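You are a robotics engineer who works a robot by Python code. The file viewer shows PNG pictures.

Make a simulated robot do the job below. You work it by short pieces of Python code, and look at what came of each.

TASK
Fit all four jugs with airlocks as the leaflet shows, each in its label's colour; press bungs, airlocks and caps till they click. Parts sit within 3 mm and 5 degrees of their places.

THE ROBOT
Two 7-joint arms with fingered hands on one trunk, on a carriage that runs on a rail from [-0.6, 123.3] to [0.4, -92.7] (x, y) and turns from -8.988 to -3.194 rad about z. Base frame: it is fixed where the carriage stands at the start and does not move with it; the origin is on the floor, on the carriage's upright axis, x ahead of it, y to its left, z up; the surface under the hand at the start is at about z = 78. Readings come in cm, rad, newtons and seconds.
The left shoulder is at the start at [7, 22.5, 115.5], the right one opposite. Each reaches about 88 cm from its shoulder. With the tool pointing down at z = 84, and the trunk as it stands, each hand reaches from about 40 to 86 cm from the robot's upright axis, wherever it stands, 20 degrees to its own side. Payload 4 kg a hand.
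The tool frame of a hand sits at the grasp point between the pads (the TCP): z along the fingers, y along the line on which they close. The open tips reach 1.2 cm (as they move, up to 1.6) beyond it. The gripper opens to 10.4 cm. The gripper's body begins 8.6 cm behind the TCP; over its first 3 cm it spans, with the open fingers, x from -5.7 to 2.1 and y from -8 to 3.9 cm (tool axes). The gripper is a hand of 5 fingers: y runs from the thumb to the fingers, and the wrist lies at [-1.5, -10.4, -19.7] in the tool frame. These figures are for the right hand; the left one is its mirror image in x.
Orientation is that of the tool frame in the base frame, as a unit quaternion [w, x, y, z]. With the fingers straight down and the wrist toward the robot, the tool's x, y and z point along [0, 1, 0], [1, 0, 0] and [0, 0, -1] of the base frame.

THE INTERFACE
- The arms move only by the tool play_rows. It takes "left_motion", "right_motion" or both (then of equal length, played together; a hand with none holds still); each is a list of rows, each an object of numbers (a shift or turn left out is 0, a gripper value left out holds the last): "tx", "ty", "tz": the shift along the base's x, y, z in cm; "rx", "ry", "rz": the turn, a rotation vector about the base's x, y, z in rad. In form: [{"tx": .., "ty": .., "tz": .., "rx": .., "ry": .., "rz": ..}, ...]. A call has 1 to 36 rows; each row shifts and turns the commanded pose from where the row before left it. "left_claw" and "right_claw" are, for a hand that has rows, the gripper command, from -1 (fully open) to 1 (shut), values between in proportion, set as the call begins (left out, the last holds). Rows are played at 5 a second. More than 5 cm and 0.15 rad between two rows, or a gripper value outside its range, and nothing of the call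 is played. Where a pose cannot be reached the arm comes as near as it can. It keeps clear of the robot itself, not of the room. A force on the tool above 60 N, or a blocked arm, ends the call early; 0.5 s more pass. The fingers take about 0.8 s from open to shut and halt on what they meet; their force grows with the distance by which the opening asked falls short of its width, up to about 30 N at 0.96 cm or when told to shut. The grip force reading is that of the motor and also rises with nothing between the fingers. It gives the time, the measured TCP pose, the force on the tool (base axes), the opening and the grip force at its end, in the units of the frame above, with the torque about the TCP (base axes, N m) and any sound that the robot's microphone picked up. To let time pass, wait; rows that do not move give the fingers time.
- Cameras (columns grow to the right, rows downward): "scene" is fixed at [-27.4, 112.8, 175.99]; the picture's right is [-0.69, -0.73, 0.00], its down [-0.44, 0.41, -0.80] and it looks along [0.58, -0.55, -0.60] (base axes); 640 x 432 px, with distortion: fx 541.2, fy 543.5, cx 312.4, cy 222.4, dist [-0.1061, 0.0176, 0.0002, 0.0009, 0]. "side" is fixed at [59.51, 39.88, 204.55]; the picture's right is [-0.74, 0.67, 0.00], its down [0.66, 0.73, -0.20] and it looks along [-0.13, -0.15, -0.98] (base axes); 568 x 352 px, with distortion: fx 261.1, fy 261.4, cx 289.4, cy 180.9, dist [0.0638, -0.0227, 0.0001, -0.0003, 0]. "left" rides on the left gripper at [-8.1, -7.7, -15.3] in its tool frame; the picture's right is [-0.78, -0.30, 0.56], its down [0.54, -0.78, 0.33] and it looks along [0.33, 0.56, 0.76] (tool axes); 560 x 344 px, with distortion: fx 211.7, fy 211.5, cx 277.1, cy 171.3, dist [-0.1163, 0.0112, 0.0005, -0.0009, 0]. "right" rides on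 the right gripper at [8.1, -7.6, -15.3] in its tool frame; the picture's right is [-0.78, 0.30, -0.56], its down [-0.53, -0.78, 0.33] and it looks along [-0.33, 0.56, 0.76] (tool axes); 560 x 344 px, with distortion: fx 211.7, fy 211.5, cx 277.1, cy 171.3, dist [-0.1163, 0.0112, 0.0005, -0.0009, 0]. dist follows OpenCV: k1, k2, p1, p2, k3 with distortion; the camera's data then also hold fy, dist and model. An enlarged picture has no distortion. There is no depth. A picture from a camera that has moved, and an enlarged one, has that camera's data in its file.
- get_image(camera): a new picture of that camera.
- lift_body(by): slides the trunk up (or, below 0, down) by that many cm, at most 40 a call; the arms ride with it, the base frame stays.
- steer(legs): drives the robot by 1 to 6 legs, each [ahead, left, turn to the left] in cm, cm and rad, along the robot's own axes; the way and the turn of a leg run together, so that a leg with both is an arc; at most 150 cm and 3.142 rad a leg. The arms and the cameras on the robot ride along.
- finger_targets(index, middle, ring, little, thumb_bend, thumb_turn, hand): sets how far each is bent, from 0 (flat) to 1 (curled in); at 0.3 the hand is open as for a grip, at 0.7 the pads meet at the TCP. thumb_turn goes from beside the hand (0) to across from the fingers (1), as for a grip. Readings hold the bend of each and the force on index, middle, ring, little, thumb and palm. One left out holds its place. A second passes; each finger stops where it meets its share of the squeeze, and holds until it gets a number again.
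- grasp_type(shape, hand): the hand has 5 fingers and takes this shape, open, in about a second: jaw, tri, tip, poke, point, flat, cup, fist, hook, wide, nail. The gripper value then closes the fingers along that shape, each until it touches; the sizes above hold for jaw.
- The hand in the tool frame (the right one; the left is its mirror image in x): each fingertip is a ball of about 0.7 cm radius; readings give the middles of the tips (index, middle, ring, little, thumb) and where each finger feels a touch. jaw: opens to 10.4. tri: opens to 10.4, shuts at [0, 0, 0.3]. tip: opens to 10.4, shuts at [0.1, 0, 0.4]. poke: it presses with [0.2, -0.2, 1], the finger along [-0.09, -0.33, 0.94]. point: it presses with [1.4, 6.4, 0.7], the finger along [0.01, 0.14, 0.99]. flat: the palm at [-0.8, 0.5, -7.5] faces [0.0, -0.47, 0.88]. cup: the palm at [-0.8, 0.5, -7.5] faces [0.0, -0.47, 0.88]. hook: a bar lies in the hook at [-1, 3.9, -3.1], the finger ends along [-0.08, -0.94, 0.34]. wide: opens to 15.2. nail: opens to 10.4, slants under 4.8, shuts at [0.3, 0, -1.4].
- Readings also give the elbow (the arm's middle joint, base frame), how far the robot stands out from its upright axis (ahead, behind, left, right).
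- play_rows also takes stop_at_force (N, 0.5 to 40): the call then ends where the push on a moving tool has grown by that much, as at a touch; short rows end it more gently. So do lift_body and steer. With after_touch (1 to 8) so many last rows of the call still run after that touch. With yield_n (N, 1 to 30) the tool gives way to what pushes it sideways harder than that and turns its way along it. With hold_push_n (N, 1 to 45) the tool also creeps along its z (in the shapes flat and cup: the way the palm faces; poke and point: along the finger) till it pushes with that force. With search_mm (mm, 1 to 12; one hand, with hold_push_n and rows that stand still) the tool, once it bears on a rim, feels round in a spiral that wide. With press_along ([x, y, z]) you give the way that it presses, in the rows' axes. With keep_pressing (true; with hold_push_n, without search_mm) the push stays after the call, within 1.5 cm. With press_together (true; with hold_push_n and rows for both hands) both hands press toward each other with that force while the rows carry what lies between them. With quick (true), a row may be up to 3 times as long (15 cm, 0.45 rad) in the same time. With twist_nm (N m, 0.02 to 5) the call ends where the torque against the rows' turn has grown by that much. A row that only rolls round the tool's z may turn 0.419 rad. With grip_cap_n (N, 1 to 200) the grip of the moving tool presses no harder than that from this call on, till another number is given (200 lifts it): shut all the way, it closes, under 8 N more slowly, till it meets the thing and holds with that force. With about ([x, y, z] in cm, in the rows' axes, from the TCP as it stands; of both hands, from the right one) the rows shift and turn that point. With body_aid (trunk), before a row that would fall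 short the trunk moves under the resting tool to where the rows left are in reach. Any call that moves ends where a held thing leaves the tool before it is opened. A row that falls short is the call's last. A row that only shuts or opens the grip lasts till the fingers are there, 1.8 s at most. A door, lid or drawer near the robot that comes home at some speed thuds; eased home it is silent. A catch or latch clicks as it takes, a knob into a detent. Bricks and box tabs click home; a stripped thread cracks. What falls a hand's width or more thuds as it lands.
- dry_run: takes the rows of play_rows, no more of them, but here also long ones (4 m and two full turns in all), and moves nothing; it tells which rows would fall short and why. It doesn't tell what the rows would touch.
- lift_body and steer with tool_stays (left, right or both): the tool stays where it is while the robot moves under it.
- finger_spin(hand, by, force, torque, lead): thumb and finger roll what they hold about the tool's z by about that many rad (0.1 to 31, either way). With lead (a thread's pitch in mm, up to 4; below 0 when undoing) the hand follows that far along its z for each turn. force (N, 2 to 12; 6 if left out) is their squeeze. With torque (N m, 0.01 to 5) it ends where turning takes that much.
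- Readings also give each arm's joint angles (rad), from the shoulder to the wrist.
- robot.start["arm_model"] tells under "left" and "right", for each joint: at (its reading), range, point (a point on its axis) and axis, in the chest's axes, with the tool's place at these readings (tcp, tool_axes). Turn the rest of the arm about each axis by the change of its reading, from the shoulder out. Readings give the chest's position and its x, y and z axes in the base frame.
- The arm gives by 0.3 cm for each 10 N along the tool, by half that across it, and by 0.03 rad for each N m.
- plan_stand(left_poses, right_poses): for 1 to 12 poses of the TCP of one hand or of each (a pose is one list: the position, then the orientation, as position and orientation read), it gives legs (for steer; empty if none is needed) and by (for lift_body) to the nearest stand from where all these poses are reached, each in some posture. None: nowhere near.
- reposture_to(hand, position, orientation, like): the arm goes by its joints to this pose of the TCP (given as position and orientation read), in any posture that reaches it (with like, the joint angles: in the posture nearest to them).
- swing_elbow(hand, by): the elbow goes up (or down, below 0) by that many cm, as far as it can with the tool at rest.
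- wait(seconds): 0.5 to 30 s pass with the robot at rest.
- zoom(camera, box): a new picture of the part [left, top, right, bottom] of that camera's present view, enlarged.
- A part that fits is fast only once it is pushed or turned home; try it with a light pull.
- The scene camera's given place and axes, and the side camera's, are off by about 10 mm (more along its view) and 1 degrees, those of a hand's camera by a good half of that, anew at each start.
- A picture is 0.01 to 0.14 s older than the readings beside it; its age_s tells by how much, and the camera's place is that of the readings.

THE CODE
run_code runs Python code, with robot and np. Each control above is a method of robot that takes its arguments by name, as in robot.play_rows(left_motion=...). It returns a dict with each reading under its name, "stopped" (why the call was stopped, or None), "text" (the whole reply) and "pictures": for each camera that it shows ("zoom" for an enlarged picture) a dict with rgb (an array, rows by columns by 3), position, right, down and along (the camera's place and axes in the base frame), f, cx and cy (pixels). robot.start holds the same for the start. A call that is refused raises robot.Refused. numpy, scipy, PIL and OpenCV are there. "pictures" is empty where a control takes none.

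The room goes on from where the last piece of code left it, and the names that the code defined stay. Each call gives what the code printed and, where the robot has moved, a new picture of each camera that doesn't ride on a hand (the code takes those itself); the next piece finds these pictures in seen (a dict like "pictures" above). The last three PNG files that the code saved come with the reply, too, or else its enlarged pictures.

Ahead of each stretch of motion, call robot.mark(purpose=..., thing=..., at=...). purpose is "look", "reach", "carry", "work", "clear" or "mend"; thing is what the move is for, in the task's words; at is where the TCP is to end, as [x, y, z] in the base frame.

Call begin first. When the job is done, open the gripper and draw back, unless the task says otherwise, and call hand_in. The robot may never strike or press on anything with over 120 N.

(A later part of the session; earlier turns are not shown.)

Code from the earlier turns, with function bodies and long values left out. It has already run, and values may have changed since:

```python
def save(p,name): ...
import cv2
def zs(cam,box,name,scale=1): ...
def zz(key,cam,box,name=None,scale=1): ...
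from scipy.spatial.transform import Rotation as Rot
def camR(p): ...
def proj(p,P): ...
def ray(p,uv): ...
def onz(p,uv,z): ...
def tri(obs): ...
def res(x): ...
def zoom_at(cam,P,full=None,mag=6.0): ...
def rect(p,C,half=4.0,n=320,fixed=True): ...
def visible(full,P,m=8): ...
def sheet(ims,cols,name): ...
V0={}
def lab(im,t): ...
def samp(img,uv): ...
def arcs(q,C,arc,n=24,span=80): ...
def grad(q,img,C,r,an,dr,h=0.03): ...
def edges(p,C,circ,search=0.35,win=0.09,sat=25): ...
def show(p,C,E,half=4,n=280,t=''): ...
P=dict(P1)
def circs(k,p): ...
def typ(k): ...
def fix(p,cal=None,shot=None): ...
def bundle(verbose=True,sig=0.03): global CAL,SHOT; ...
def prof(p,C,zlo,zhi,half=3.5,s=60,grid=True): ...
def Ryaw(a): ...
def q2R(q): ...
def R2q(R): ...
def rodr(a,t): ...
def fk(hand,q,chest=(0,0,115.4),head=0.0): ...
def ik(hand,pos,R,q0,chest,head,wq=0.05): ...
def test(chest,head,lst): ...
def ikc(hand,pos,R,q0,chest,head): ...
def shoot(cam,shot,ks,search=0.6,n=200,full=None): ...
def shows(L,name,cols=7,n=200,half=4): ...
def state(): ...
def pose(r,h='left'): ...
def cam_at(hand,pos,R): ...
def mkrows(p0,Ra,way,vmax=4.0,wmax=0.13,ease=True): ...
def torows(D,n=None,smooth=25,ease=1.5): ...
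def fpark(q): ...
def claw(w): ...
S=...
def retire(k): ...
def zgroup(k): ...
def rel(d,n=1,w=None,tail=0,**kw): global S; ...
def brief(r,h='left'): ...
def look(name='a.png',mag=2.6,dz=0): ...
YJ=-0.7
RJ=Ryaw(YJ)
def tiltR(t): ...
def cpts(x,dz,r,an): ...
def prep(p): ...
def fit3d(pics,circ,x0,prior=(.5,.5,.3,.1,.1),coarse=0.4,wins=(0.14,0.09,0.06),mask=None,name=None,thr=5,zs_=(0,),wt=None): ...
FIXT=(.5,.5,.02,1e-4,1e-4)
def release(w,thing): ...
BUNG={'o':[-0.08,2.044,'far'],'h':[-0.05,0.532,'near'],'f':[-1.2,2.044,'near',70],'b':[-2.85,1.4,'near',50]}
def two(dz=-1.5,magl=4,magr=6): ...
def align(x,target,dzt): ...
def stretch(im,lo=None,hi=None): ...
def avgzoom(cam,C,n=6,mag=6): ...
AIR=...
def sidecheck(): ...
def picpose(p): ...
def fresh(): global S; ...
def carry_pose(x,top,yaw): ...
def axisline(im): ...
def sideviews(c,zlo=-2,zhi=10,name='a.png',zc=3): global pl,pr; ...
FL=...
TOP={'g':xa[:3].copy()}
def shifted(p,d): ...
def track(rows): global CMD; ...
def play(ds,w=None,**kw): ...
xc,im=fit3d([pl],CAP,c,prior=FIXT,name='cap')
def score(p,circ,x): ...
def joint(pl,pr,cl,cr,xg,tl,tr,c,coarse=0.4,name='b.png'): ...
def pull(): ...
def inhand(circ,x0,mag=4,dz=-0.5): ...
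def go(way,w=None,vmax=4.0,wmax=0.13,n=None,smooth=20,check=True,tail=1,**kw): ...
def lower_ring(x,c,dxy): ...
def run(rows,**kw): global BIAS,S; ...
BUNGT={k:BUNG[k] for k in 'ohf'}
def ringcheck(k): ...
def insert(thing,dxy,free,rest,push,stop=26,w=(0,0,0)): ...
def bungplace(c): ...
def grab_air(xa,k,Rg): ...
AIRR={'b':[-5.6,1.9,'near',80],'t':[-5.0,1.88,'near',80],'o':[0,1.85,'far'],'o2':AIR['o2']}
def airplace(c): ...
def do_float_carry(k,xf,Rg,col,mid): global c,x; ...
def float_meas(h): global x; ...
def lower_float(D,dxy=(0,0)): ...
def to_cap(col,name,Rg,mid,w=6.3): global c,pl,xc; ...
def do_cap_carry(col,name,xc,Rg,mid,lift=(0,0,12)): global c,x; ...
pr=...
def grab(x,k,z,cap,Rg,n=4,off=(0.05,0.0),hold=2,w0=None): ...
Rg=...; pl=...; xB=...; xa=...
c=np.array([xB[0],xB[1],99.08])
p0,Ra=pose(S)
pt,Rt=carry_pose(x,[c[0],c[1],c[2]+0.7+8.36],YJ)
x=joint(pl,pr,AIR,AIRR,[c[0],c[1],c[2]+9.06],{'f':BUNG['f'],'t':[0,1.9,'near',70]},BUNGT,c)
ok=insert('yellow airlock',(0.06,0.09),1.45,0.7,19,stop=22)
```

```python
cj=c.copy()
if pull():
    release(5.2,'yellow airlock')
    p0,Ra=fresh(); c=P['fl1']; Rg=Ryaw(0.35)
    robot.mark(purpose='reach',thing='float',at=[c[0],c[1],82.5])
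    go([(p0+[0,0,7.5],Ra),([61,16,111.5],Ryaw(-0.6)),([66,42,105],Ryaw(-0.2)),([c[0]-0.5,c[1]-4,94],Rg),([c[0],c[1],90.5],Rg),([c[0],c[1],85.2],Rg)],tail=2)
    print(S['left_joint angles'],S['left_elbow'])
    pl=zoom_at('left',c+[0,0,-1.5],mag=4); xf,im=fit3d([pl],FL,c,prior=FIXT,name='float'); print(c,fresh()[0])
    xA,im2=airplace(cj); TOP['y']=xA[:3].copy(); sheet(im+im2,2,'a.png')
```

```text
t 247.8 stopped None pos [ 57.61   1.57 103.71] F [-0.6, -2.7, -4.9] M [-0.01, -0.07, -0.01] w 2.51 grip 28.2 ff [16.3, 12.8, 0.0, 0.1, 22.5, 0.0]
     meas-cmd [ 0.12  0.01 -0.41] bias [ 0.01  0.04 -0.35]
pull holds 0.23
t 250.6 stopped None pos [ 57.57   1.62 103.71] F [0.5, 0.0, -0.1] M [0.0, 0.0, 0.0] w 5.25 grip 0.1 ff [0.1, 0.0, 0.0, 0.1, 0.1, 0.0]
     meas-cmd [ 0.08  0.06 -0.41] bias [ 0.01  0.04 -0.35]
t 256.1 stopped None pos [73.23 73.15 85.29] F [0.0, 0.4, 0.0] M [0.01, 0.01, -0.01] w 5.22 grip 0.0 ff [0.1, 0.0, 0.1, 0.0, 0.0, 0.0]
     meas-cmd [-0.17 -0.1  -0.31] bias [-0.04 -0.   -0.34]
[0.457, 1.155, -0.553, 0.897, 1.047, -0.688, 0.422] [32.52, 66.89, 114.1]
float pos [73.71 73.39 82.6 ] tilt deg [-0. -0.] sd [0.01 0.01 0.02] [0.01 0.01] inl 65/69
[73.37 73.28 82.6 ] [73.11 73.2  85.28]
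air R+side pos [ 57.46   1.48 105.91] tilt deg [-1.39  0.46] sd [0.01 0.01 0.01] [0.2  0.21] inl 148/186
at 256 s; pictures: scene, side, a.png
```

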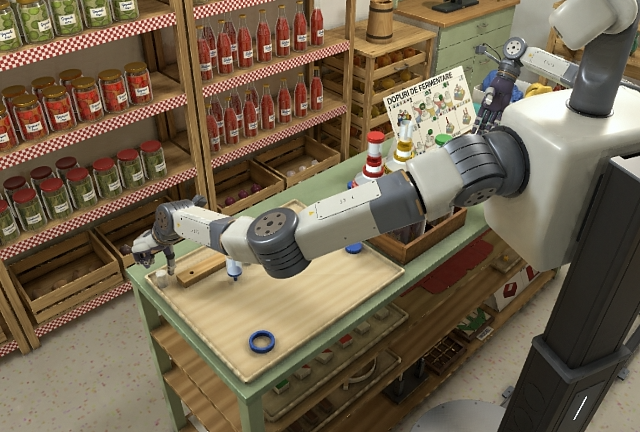

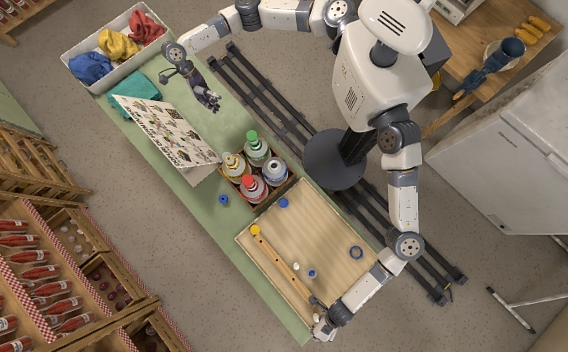

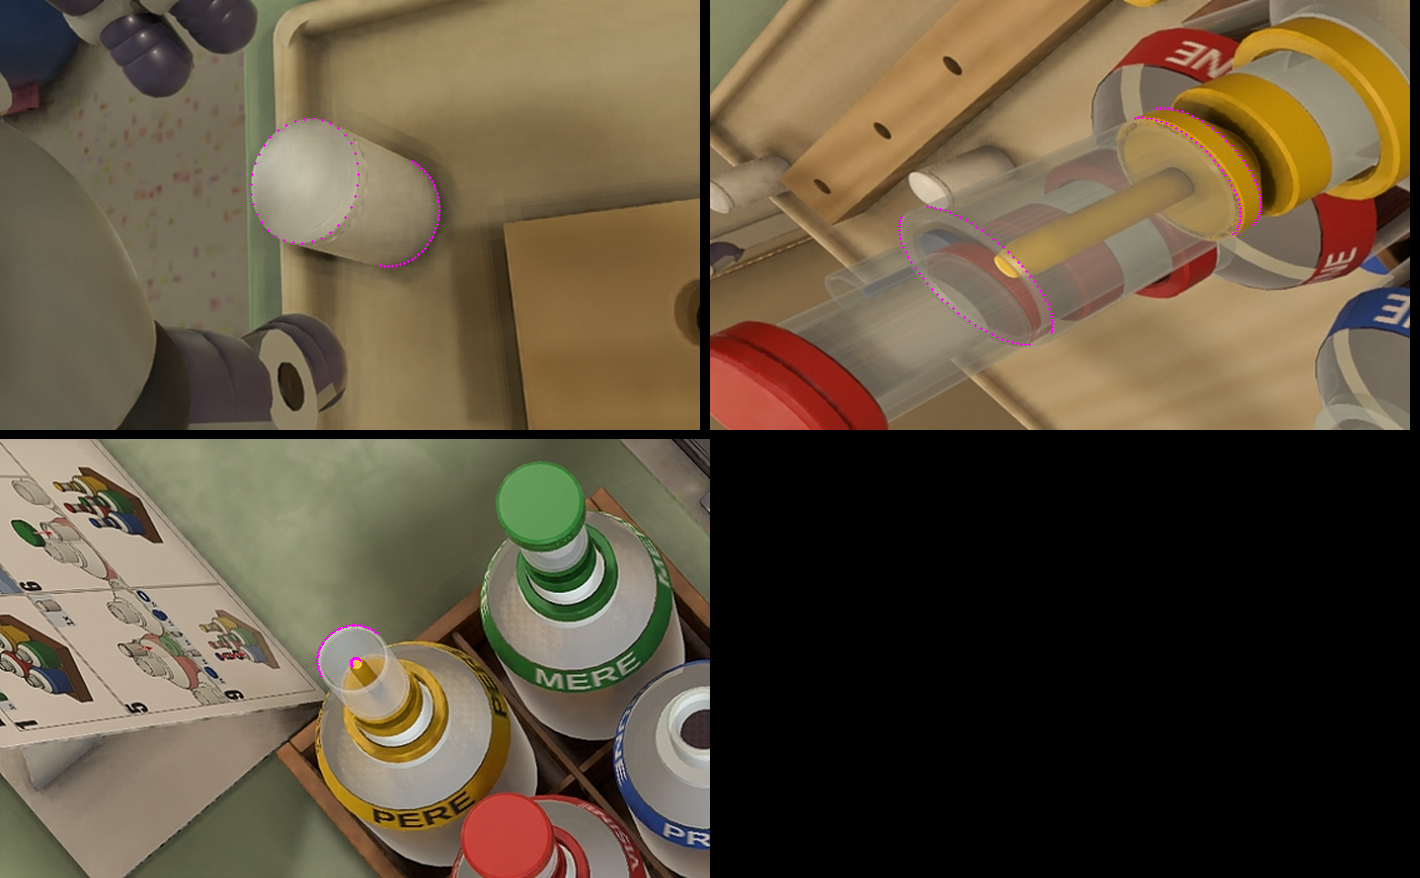

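```python
TOP['y'][:]=[57.47,1.42,105.85]
do_float_carry('fl1',xf,Rg,'y',[([68,42,109],Ryaw(-0.2)),([63,16,114.5],Ryaw(-0.6))])
```

```text
t 257.3 stopped None pos [74.04 73.41 82.51] F [-1.2, -0.9, 0.3] M [0.01, 0.02, -0.02] w 5.22 grip 0.0 ff [0.0, 0.0, 0.0, 0.1, 0.1, 0.0]
     meas-cmd [ 0.08  0.01 -0.32] bias [-0.01 -0.   -0.33]
t 259.4 stopped None pos [74.04 73.43 82.53] F [1.2, 0.0, 0.8] M [0.01, -0.01, -0.02] w 1.41 grip 6.1 ff [4.1, 2.2, 0.1, 0.1, 6.0, 0.0]
     meas-cmd [ 0.08  0.03 -0.3 ] bias [-0.01 -0.   -0.33]
[[-0.87, 1.35, 0.47], [0.89, 1.06, 0.42], [2.54, -0.71, -5.83], [3.57, -0.85, -6.51], [-0.02, -2.0, 0.29]]
held pos [73.77 73.43 82.62] tilt deg [-0.13  1.64] sd [0.02 0.03 0.04] [0.34 0.28] inl 68/70
in hand [-0.03 -0.03 -0.14]
[ 57.51   1.42 110.42]
t 265.1 stopped None pos [ 57.7    1.45 110.28] F [0.5, -0.7, -0.6] M [0.01, -0.02, 0.04] w 1.53 grip 8.1 ff [5.5, 2.7, 0.0, 0.0, 8.1, 0.0]
     meas-cmd [ 0.14  0.05 -0.47] bias [ 0.04  0.01 -0.38]
[1.173, 0.291, -0.937, 1.653, 0.726, -1.574, 0.672] [46.08, 37.57, 115.01]
slope 0.423
slope 1.774
target L pos [ 57.47   1.4  105.86] tilt deg [-0.  0.] sd [0.01 0.01 0.02] [0.01 0.01] inl 82/94
target R pos [ 57.45   1.43 105.86] tilt deg [-0.  0.] sd [0.01 0.03 0.02] [0.01 0.01] inl 62/81
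part L pos [ 57.52   1.43 110.57] tilt deg [0.68 0.19] sd [0.04 0.01 0.06] [0.29 0.33] inl 66/70
   along ray -0.06, side 0.00
part L+R pos [ 57.48   1.42 110.63] tilt deg [ 0.8  -0.08] sd [0.01 0.01 0.01] [0.26 0.24] inl 111/125
offset of top [0.01 0.  ] height 4.78
bottom offset [0.01 0.06 0.78]
at 265 s; pictures: scene, side, c.png, a.png, b.png
```

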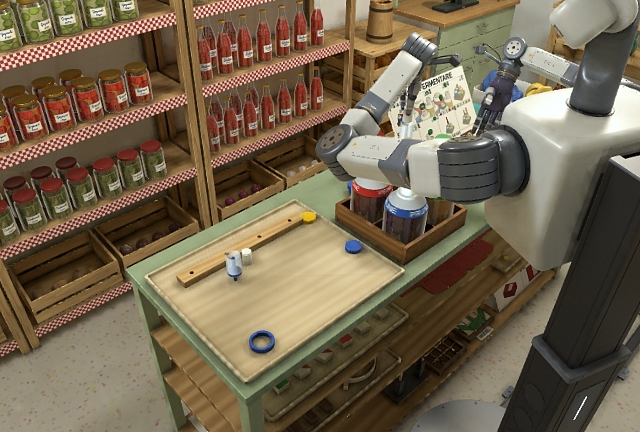

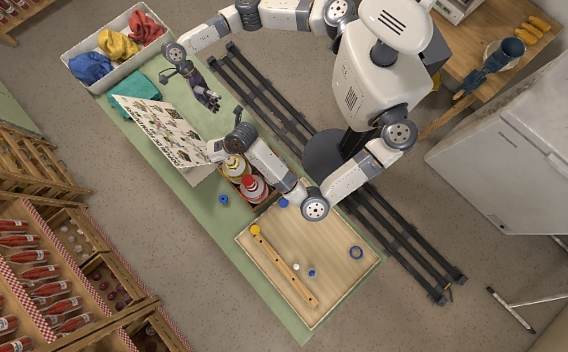

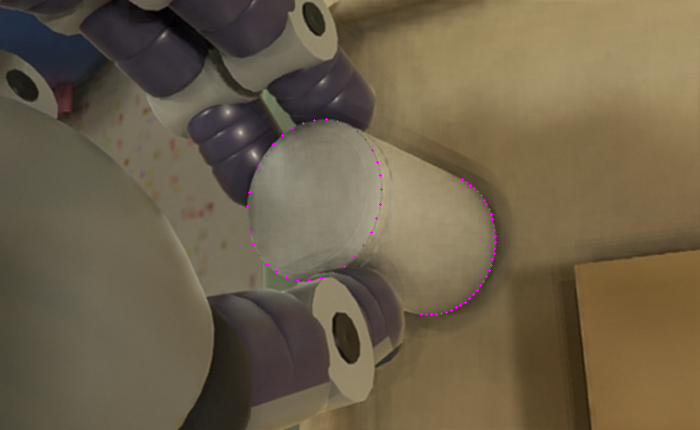

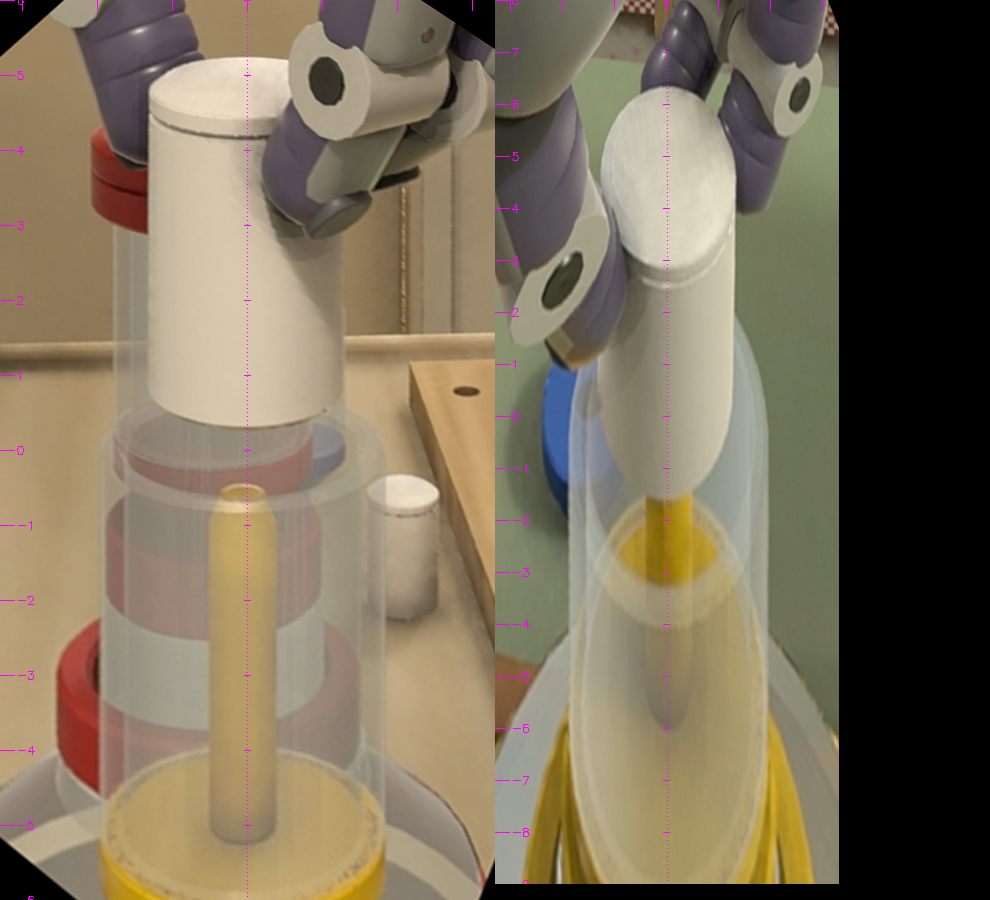

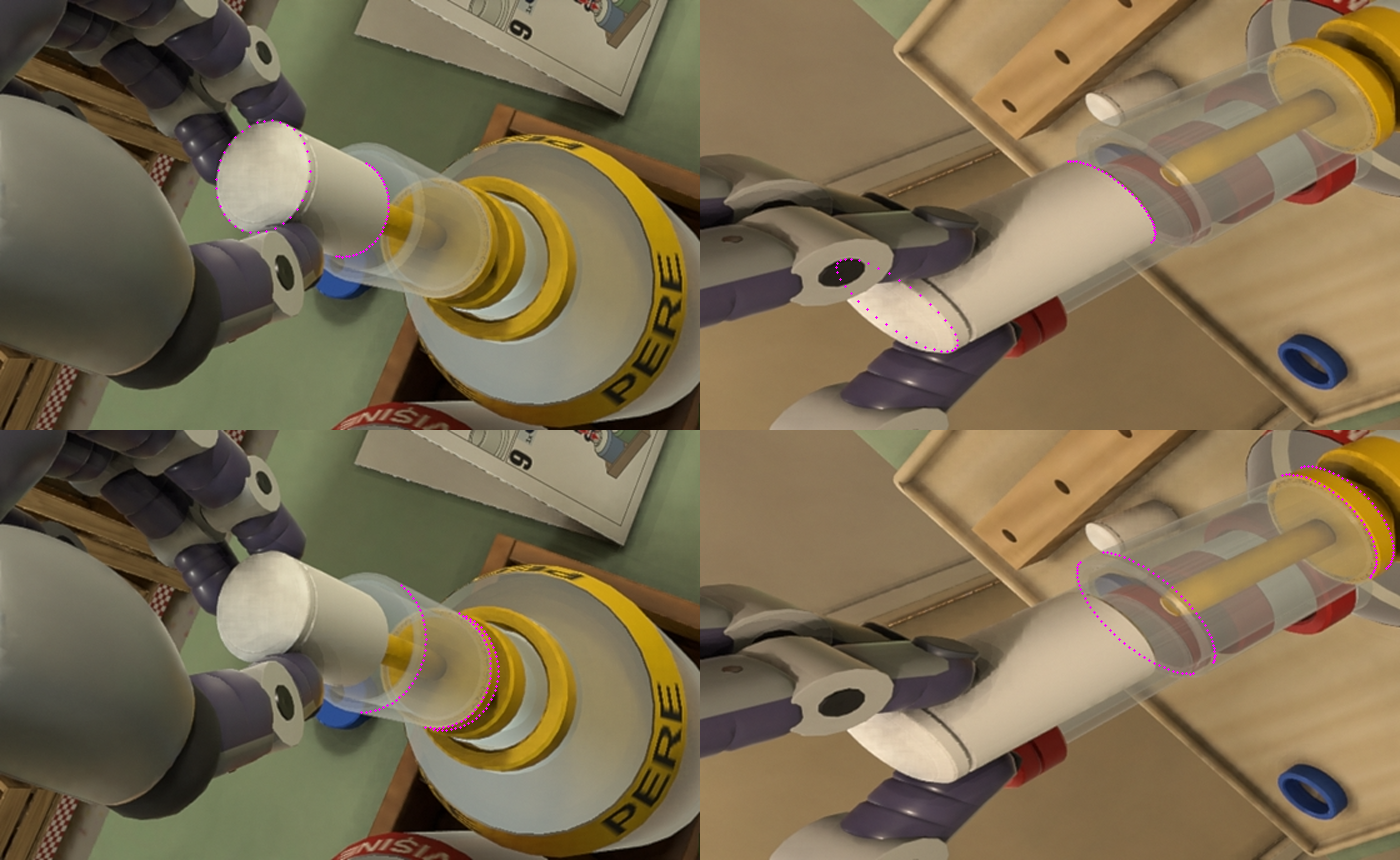

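```python
lower_float(3.1,(-0.04,-0.04))
ps=zoom_at('side',P['cap_y']); 
sheet([rect(ps,[P['cap_y'][0],P['cap_y'][1],80.7],half=7,n=560),rect(V0['cap_y','left'],[P['cap_y'][0],P['cap_y'][1],80.7],half=7,n=560),rect(ps,[P['cap_y'][0],P['cap_y'][1],79.5],half=7,n=560),rect(V0['cap_y','left'],[P['cap_y'][0],P['cap_y'][1],79.5],half=7,n=560)],2,'b.png')
```

```text
t 266.9 stopped None pos [ 57.59   1.28 107.23] F [0.0, -0.1, -0.3] M [0.0, 0.03, -0.03] w 1.48 grip 8.1 ff [5.5, 2.7, 0.0, 0.0, 7.7, 0.1]
     meas-cmd [ 0.07 -0.08 -0.42] bias [ 0.05 -0.02 -0.39]
slope 0.423
slope 1.467
at 267 s; pictures: scene, side, a.png, b.png
```

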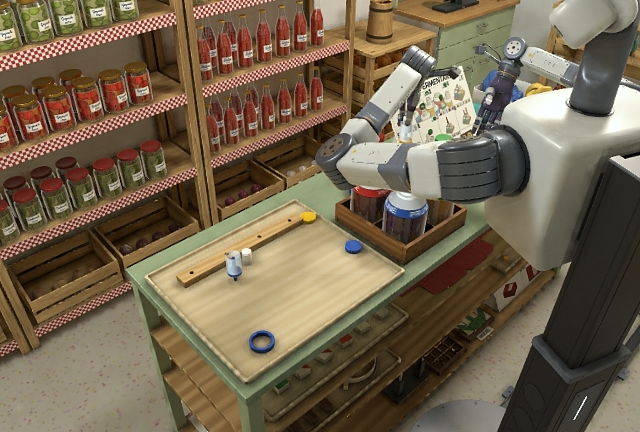

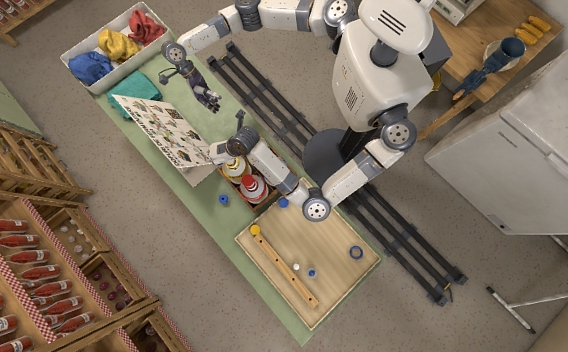

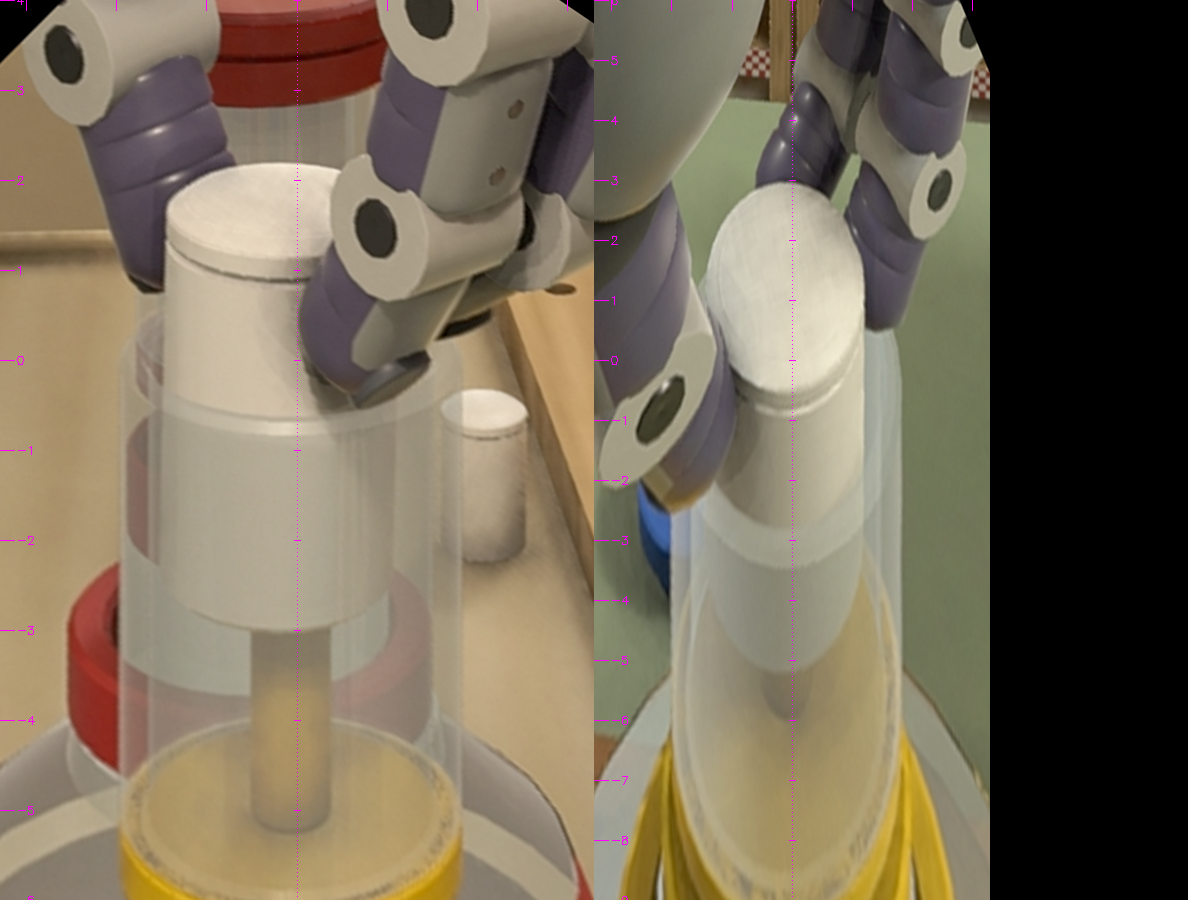

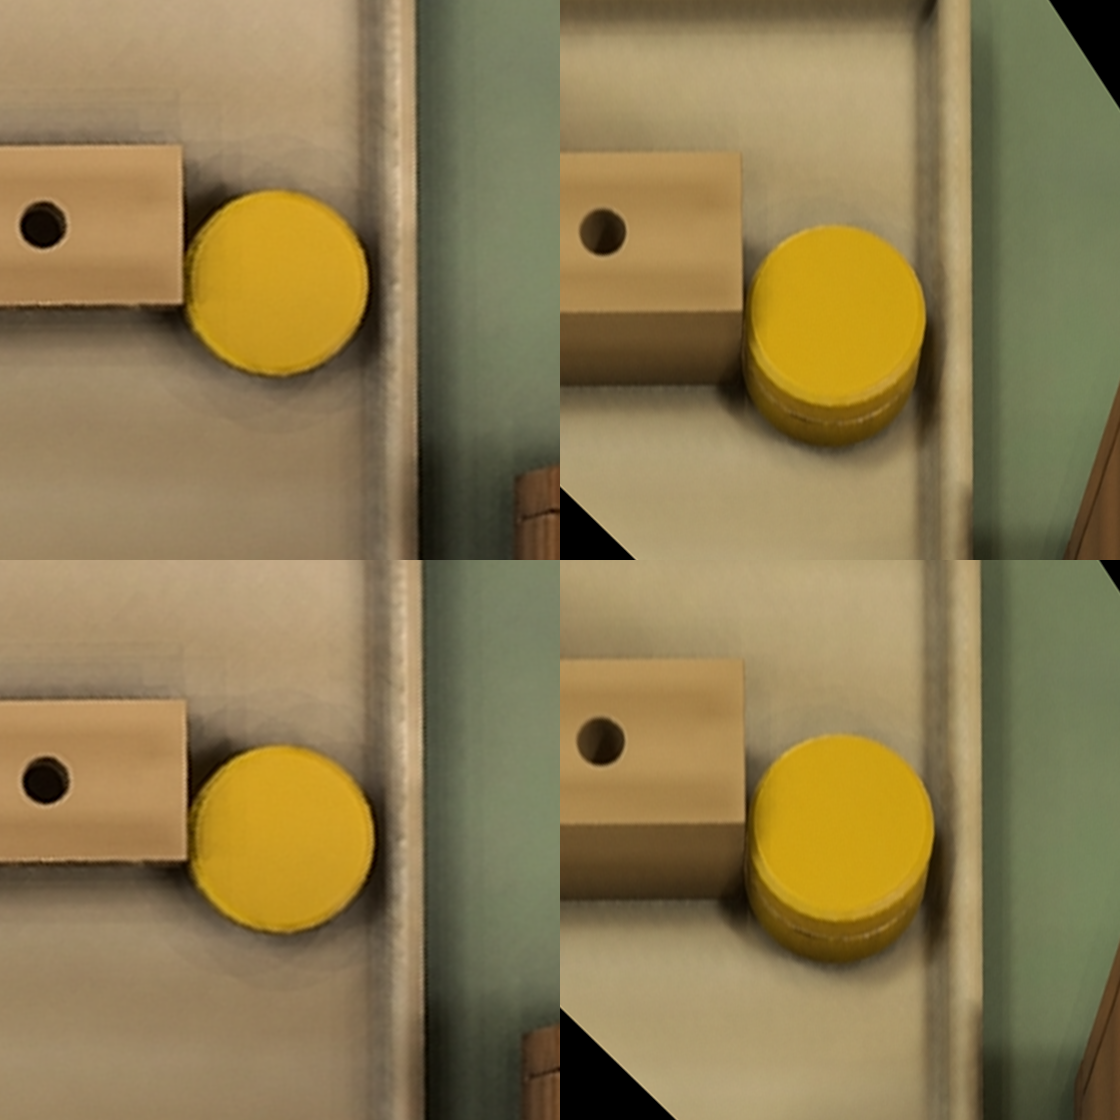

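```python
fl=robot.get_image(camera='left')['pictures']['left']; fl['cam']='left'; q=fix(fl); C0=q['position']; ims=[]
for cam in ('scene','side','right'):
    p=zoom_at(cam,C0,mag=6 if cam!='right' else 3); p['shot']='right2' if cam=='right' else None; qq=fix(p); im=np.ascontiguousarray(p['rgb'].copy())
    s=qq['f']/((C0-qq['position'])@qq['along'])
    for t,col in((0,(255,0,255)),(-1.5,(0,255,255))):
        u=proj(qq,C0+t*q['along'])[0]; cv2.circle(im,(int(u[0]),int(u[1])),2,col,-1); cv2.circle(im,(int(u[0]),int(u[1])),int(2.2*s),col,1)
    ims.append(im)
pj=zoom_at('scene',P['neck_b']-[0,0,7],mag=5); ims.append(prof(pj,P['neck_b'],-14,2,half=8,s=27))
sheet(ims,2,'a.png')
```

```text
slope 0.638
at 267 s; pictures: a.png
```

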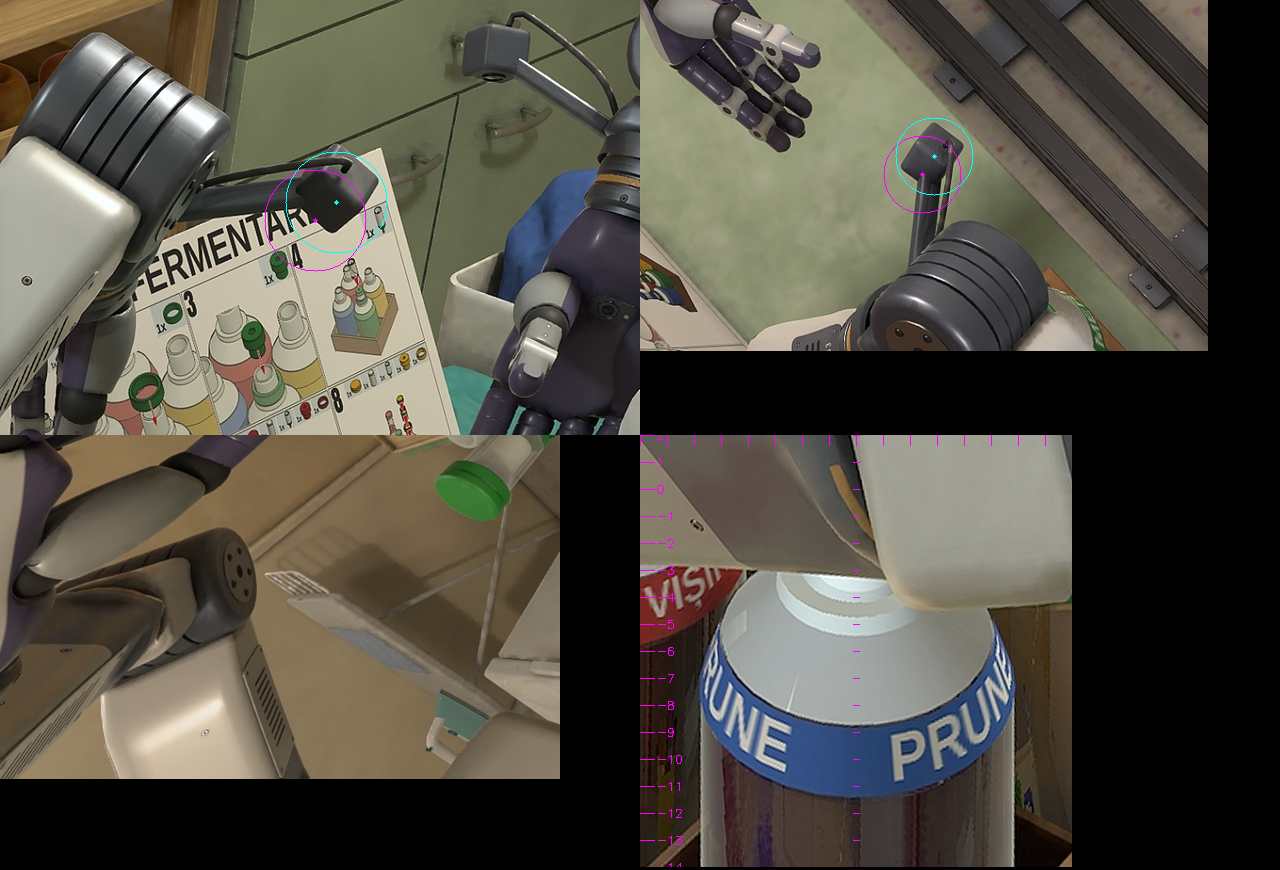

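```python
Rg=Ryaw(-0.17); Rg=Rot.from_rotvec(-0.05*Rg[:,1]).as_matrix()@Rg
print('camera housing',P['cap_y']+Rg@np.array([-8.66,-8.6,-16.55]))
cy=P['cap_y']
to_cap('y','yellow cap',Rg,[([65,14,111],Ryaw(-0.45)),([cy[0],cy[1]+0.3,105],Rg)],w=5.7)
```

```text
camera housing [59.87 21.15 96.82]
t 268.3 stopped None pos [ 57.59   1.28 107.25] F [-0.6, -0.3, -0.7] M [-0.02, 0.0, -0.03] w 5.78 grip 0.0 ff [0.0, 0.0, 0.1, 0.0, 0.0, 0.1]
     meas-cmd [ 0.07 -0.08 -0.4 ] bias [ 0.05 -0.02 -0.39]
slope 0.423
slope 1.469
t 272.0 stopped None pos [69.63 27.25 82.74] F [0.0, 0.5, -0.9] M [-0.04, -0.03, 0.03] w 5.79 grip 0.2 ff [0.0, 0.0, 0.0, 0.0, 0.0, 0.1]
     meas-cmd [-0.03 -0.11 -0.39] bias [ 0.02 -0.04 -0.39]
[0.628, 0.702, -0.82, 1.435, 0.496, -0.991, 0.817] [37.33, 54.18, 105.92]
cap pos [69.62 27.37 79.85] tilt deg [-0.  0.] sd [0.01 0.01 0.02] [0.01 0.01] inl 74/86
[69.67 27.4  79.85] [69.58 27.21 82.65]
at 272 s; pictures: scene, side, b.png, a.png
```

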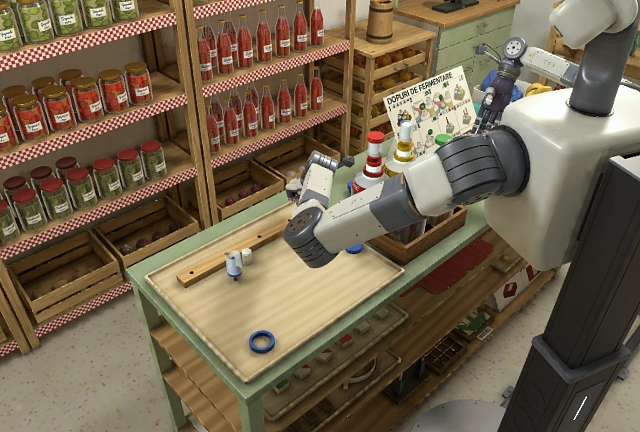

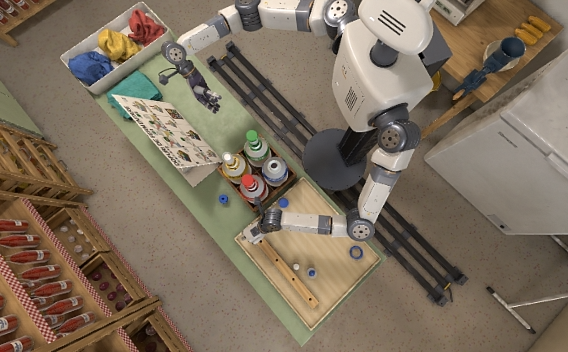

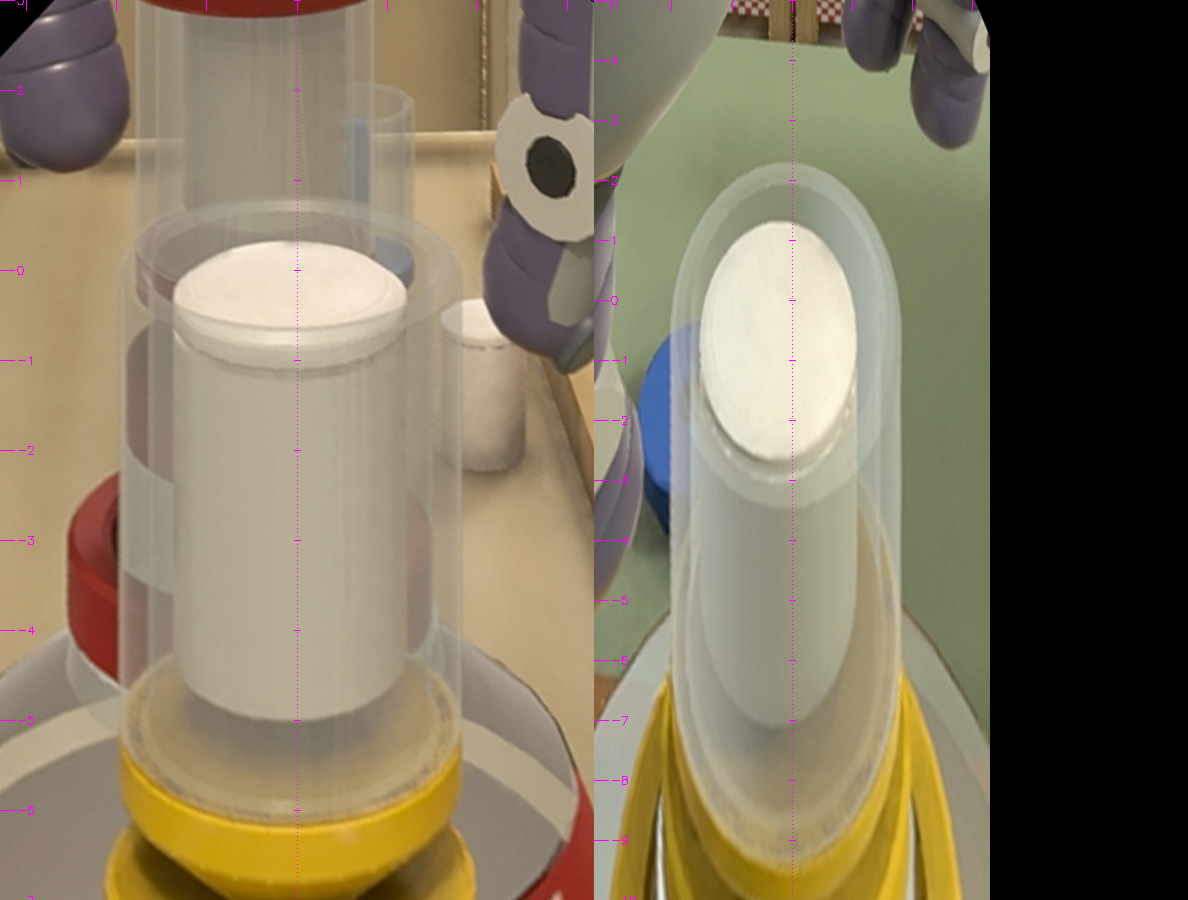

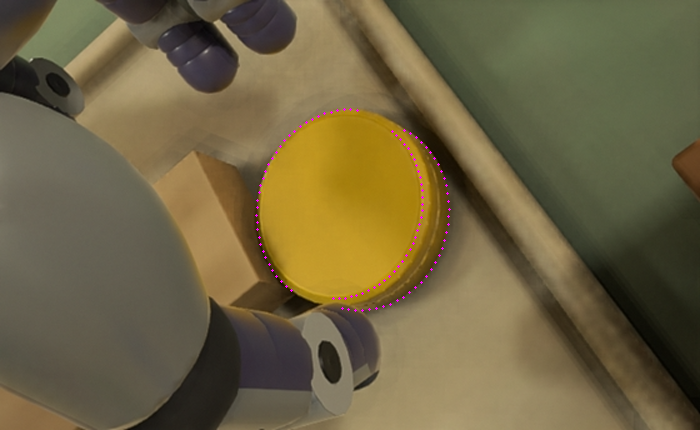

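```python
TOP['y'][:]=[57.45,1.44,105.85]
do_cap_carry('y','yellow cap',xc,Rg,[([67.5,21,109.5],Ryaw(-0.4)),([62,9,111.7],Ryaw(-0.62))],lift=(0,0,19))
```

```text
t 273.2 stopped None pos [69.63 27.58 79.95] F [-0.4, -0.7, -0.4] M [-0.01, -0.02, 0.02] w 5.79 grip 0.1 ff [0.0, 0.0, 0.0, 0.0, 0.1, 0.0]
     meas-cmd [-0.03  0.16 -0.4 ] bias [ 0.01  0.02 -0.39]
t 275.1 stopped None pos [69.63 27.6  79.97] F [0.7, 0.2, 0.0] M [0.01, 0.02, 0.0] w 3.39 grip 25.9 ff [12.8, 11.0, 0.0, 0.0, 23.8, 0.1]
     meas-cmd [-0.03  0.18 -0.38] bias [ 0.01  0.02 -0.39]
[[-0.93, 2.46, 0.48], [0.99, 2.34, 0.43], [2.51, -0.64, -6.2], [3.59, -0.67, -6.77], [-0.05, -2.93, 0.31]]
held pos [69.58 27.51 79.88] tilt deg [-0.88  0.03] sd [0.02 0.01 0.04] [0.58 0.56] inl 75/90
in hand [-0.03  0.07  0.06]
[ 57.42   1.51 107.91]
t 278.9 stopped None pos [ 57.5    1.48 107.8 ] F [0.7, -0.1, -0.7] M [0.01, 0.0, 0.0] w 3.38 grip 25.9 ff [12.6, 11.1, 0.1, 0.1, 23.6, 0.0]
     meas-cmd [ 0.04  0.02 -0.51] bias [ 0.02  0.02 -0.43]
[1.122, 0.304, -0.927, 1.644, 0.738, -1.532, 0.667] [45.49, 38.03, 113.31]
slope 0.423
slope 1.684
target L pos [ 57.41   1.37 105.85] tilt deg [-0. -0.] sd [0.01 0.01 0.02] [0.01 0.01] inl 62/66
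target R pos [ 57.42   1.46 105.84] tilt deg [0. 0.] sd [0.01 0.03 0.02] [0.01 0.01] inl 65/86
part L pos [ 57.43   1.46 107.88] tilt deg [-0.09  1.53] sd [0.03 0.01 0.05] [0.6  0.51] inl 79/89
   along ray 0.02, side -0.06
part L+R pos [ 57.42   1.46 107.9 ] tilt deg [0.24 1.82] sd [0.01 0.01 0.01] [0.27 0.25] inl 116/142
offset of top [-0.03  0.02] height 2.05
at 279 s; pictures: scene, side, c.png, a.png, b.png
```

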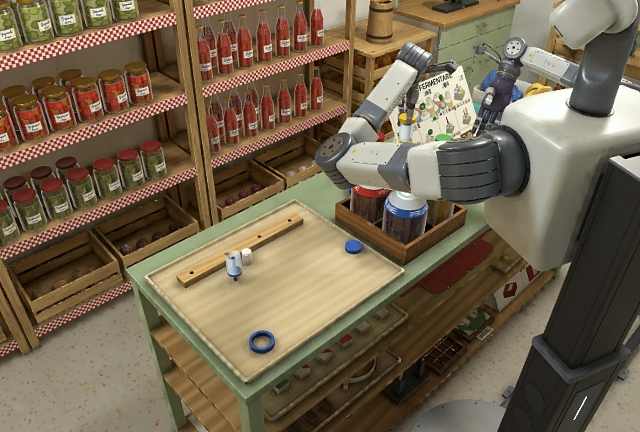

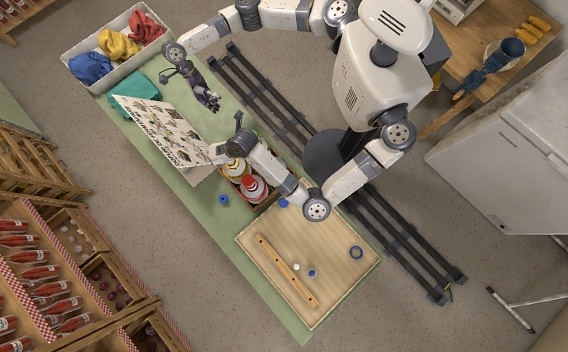

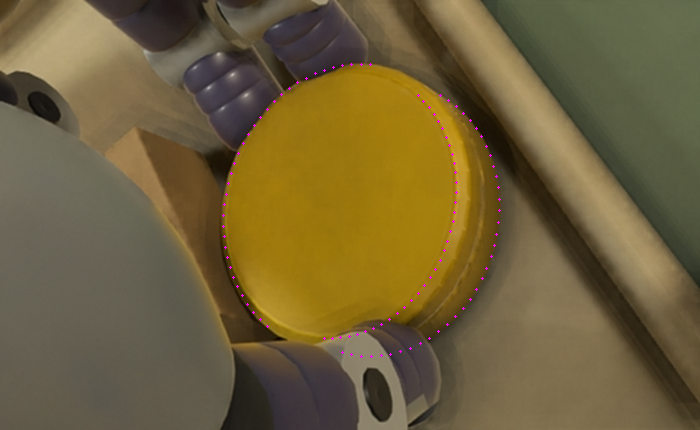

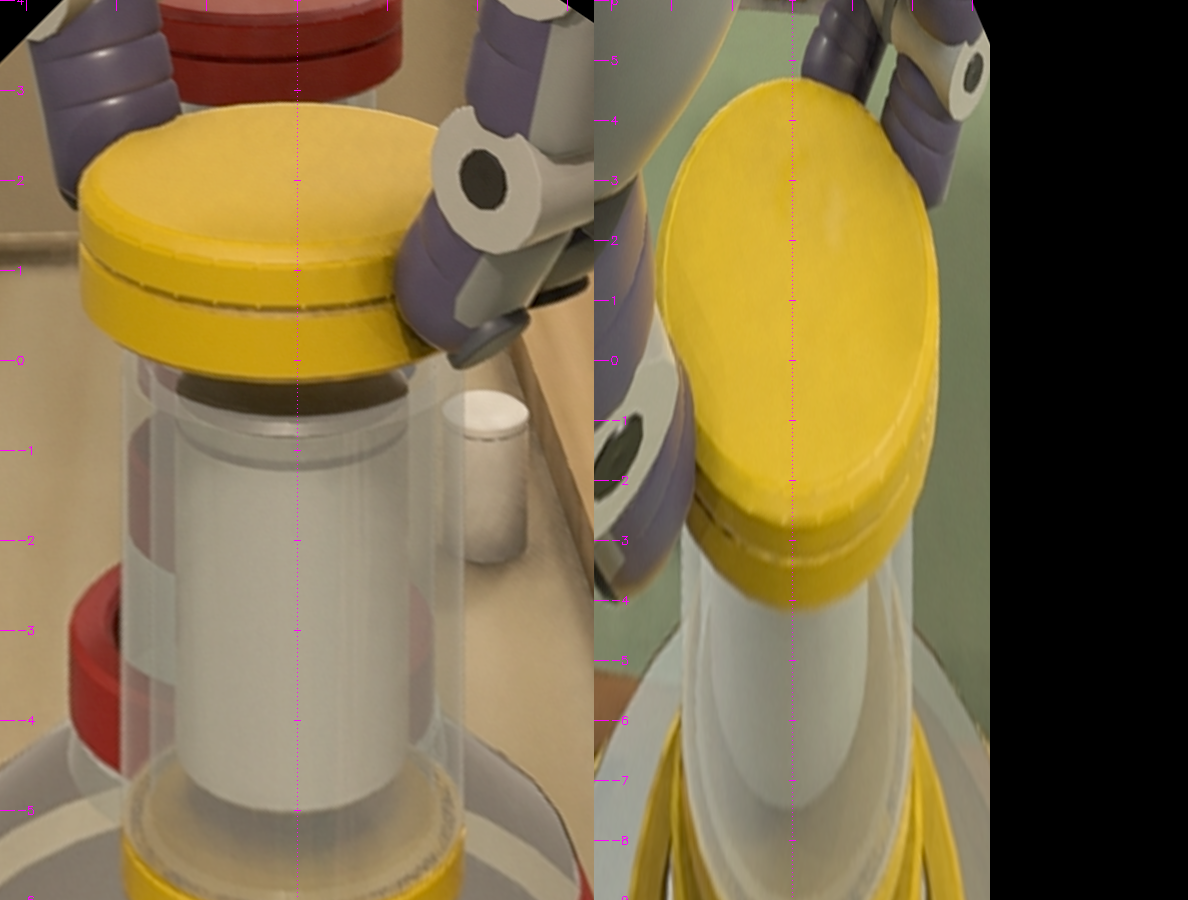

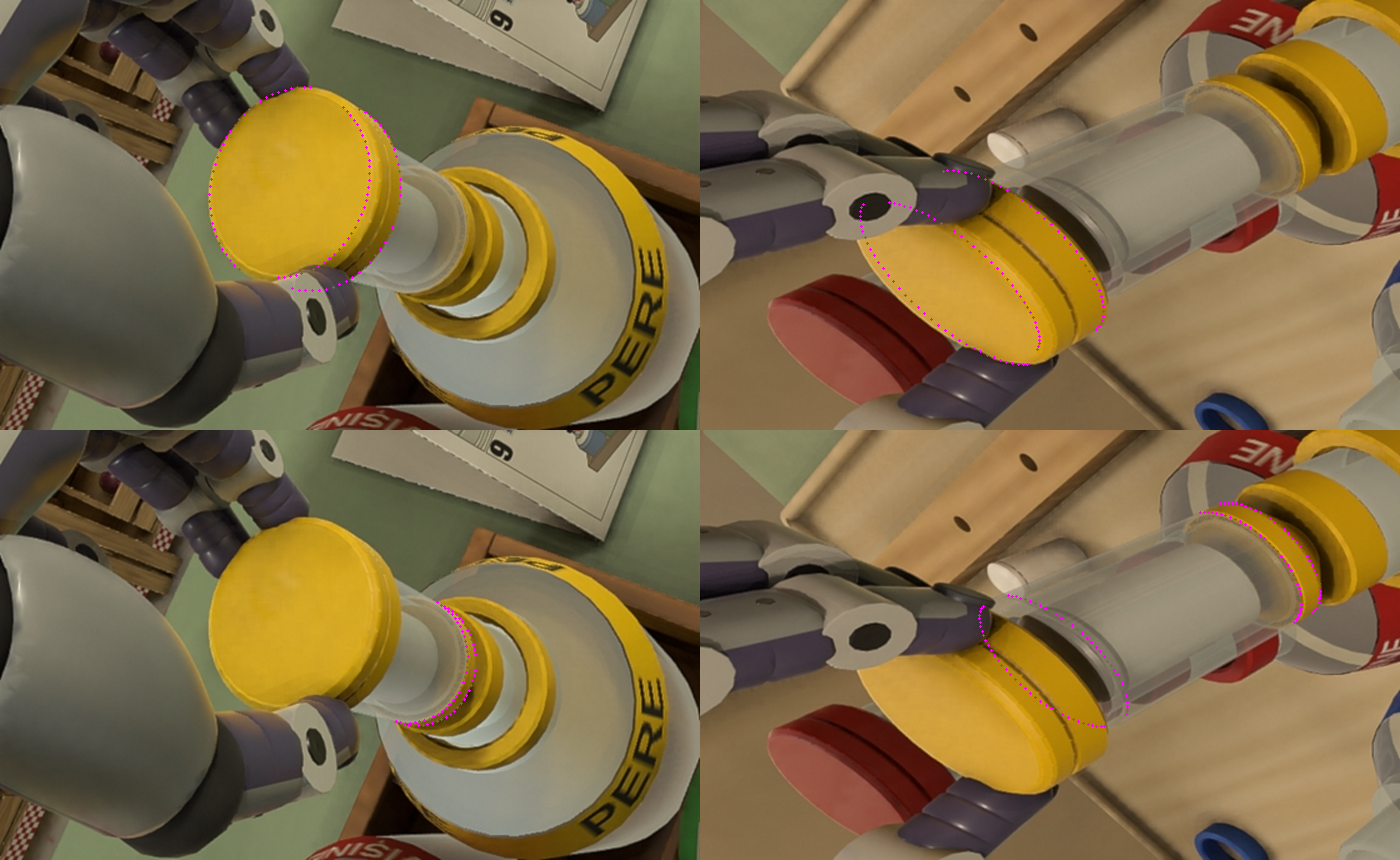

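```python
ok=insert('yellow cap',(0.05,0.0),1.05,0.42,18,stop=22); print(ok)
sideviews(c,zlo=-6,zhi=4,zc=-1)
```

```text
t 280.4 stopped None pos [ 57.5    1.48 106.75] F [0.1, -0.4, 0.4] M [0.0, -0.03, 0.0] w 3.38 grip 25.7 ff [12.7, 11.1, 0.0, 0.1, 23.5, 0.0]
     meas-cmd [-0.01  0.02 -0.51] bias [ 0.01  0.02 -0.45]
t 282.8 stopped None pos [ 57.57   1.51 106.32] F [0.8, -0.9, 15.1] M [0.03, 0.05, 0.0] w 3.38 grip 26.0 ff [13.8, 11.9, 0.0, 0.0, 25.2, 0.1]
   >> heard: snap
     meas-cmd [0.06 0.05 0.6 ] bias [ 0.01  0.02 -0.45]
True
slope 0.424
slope 1.531
at 283 s; pictures: scene, side, a.png
```

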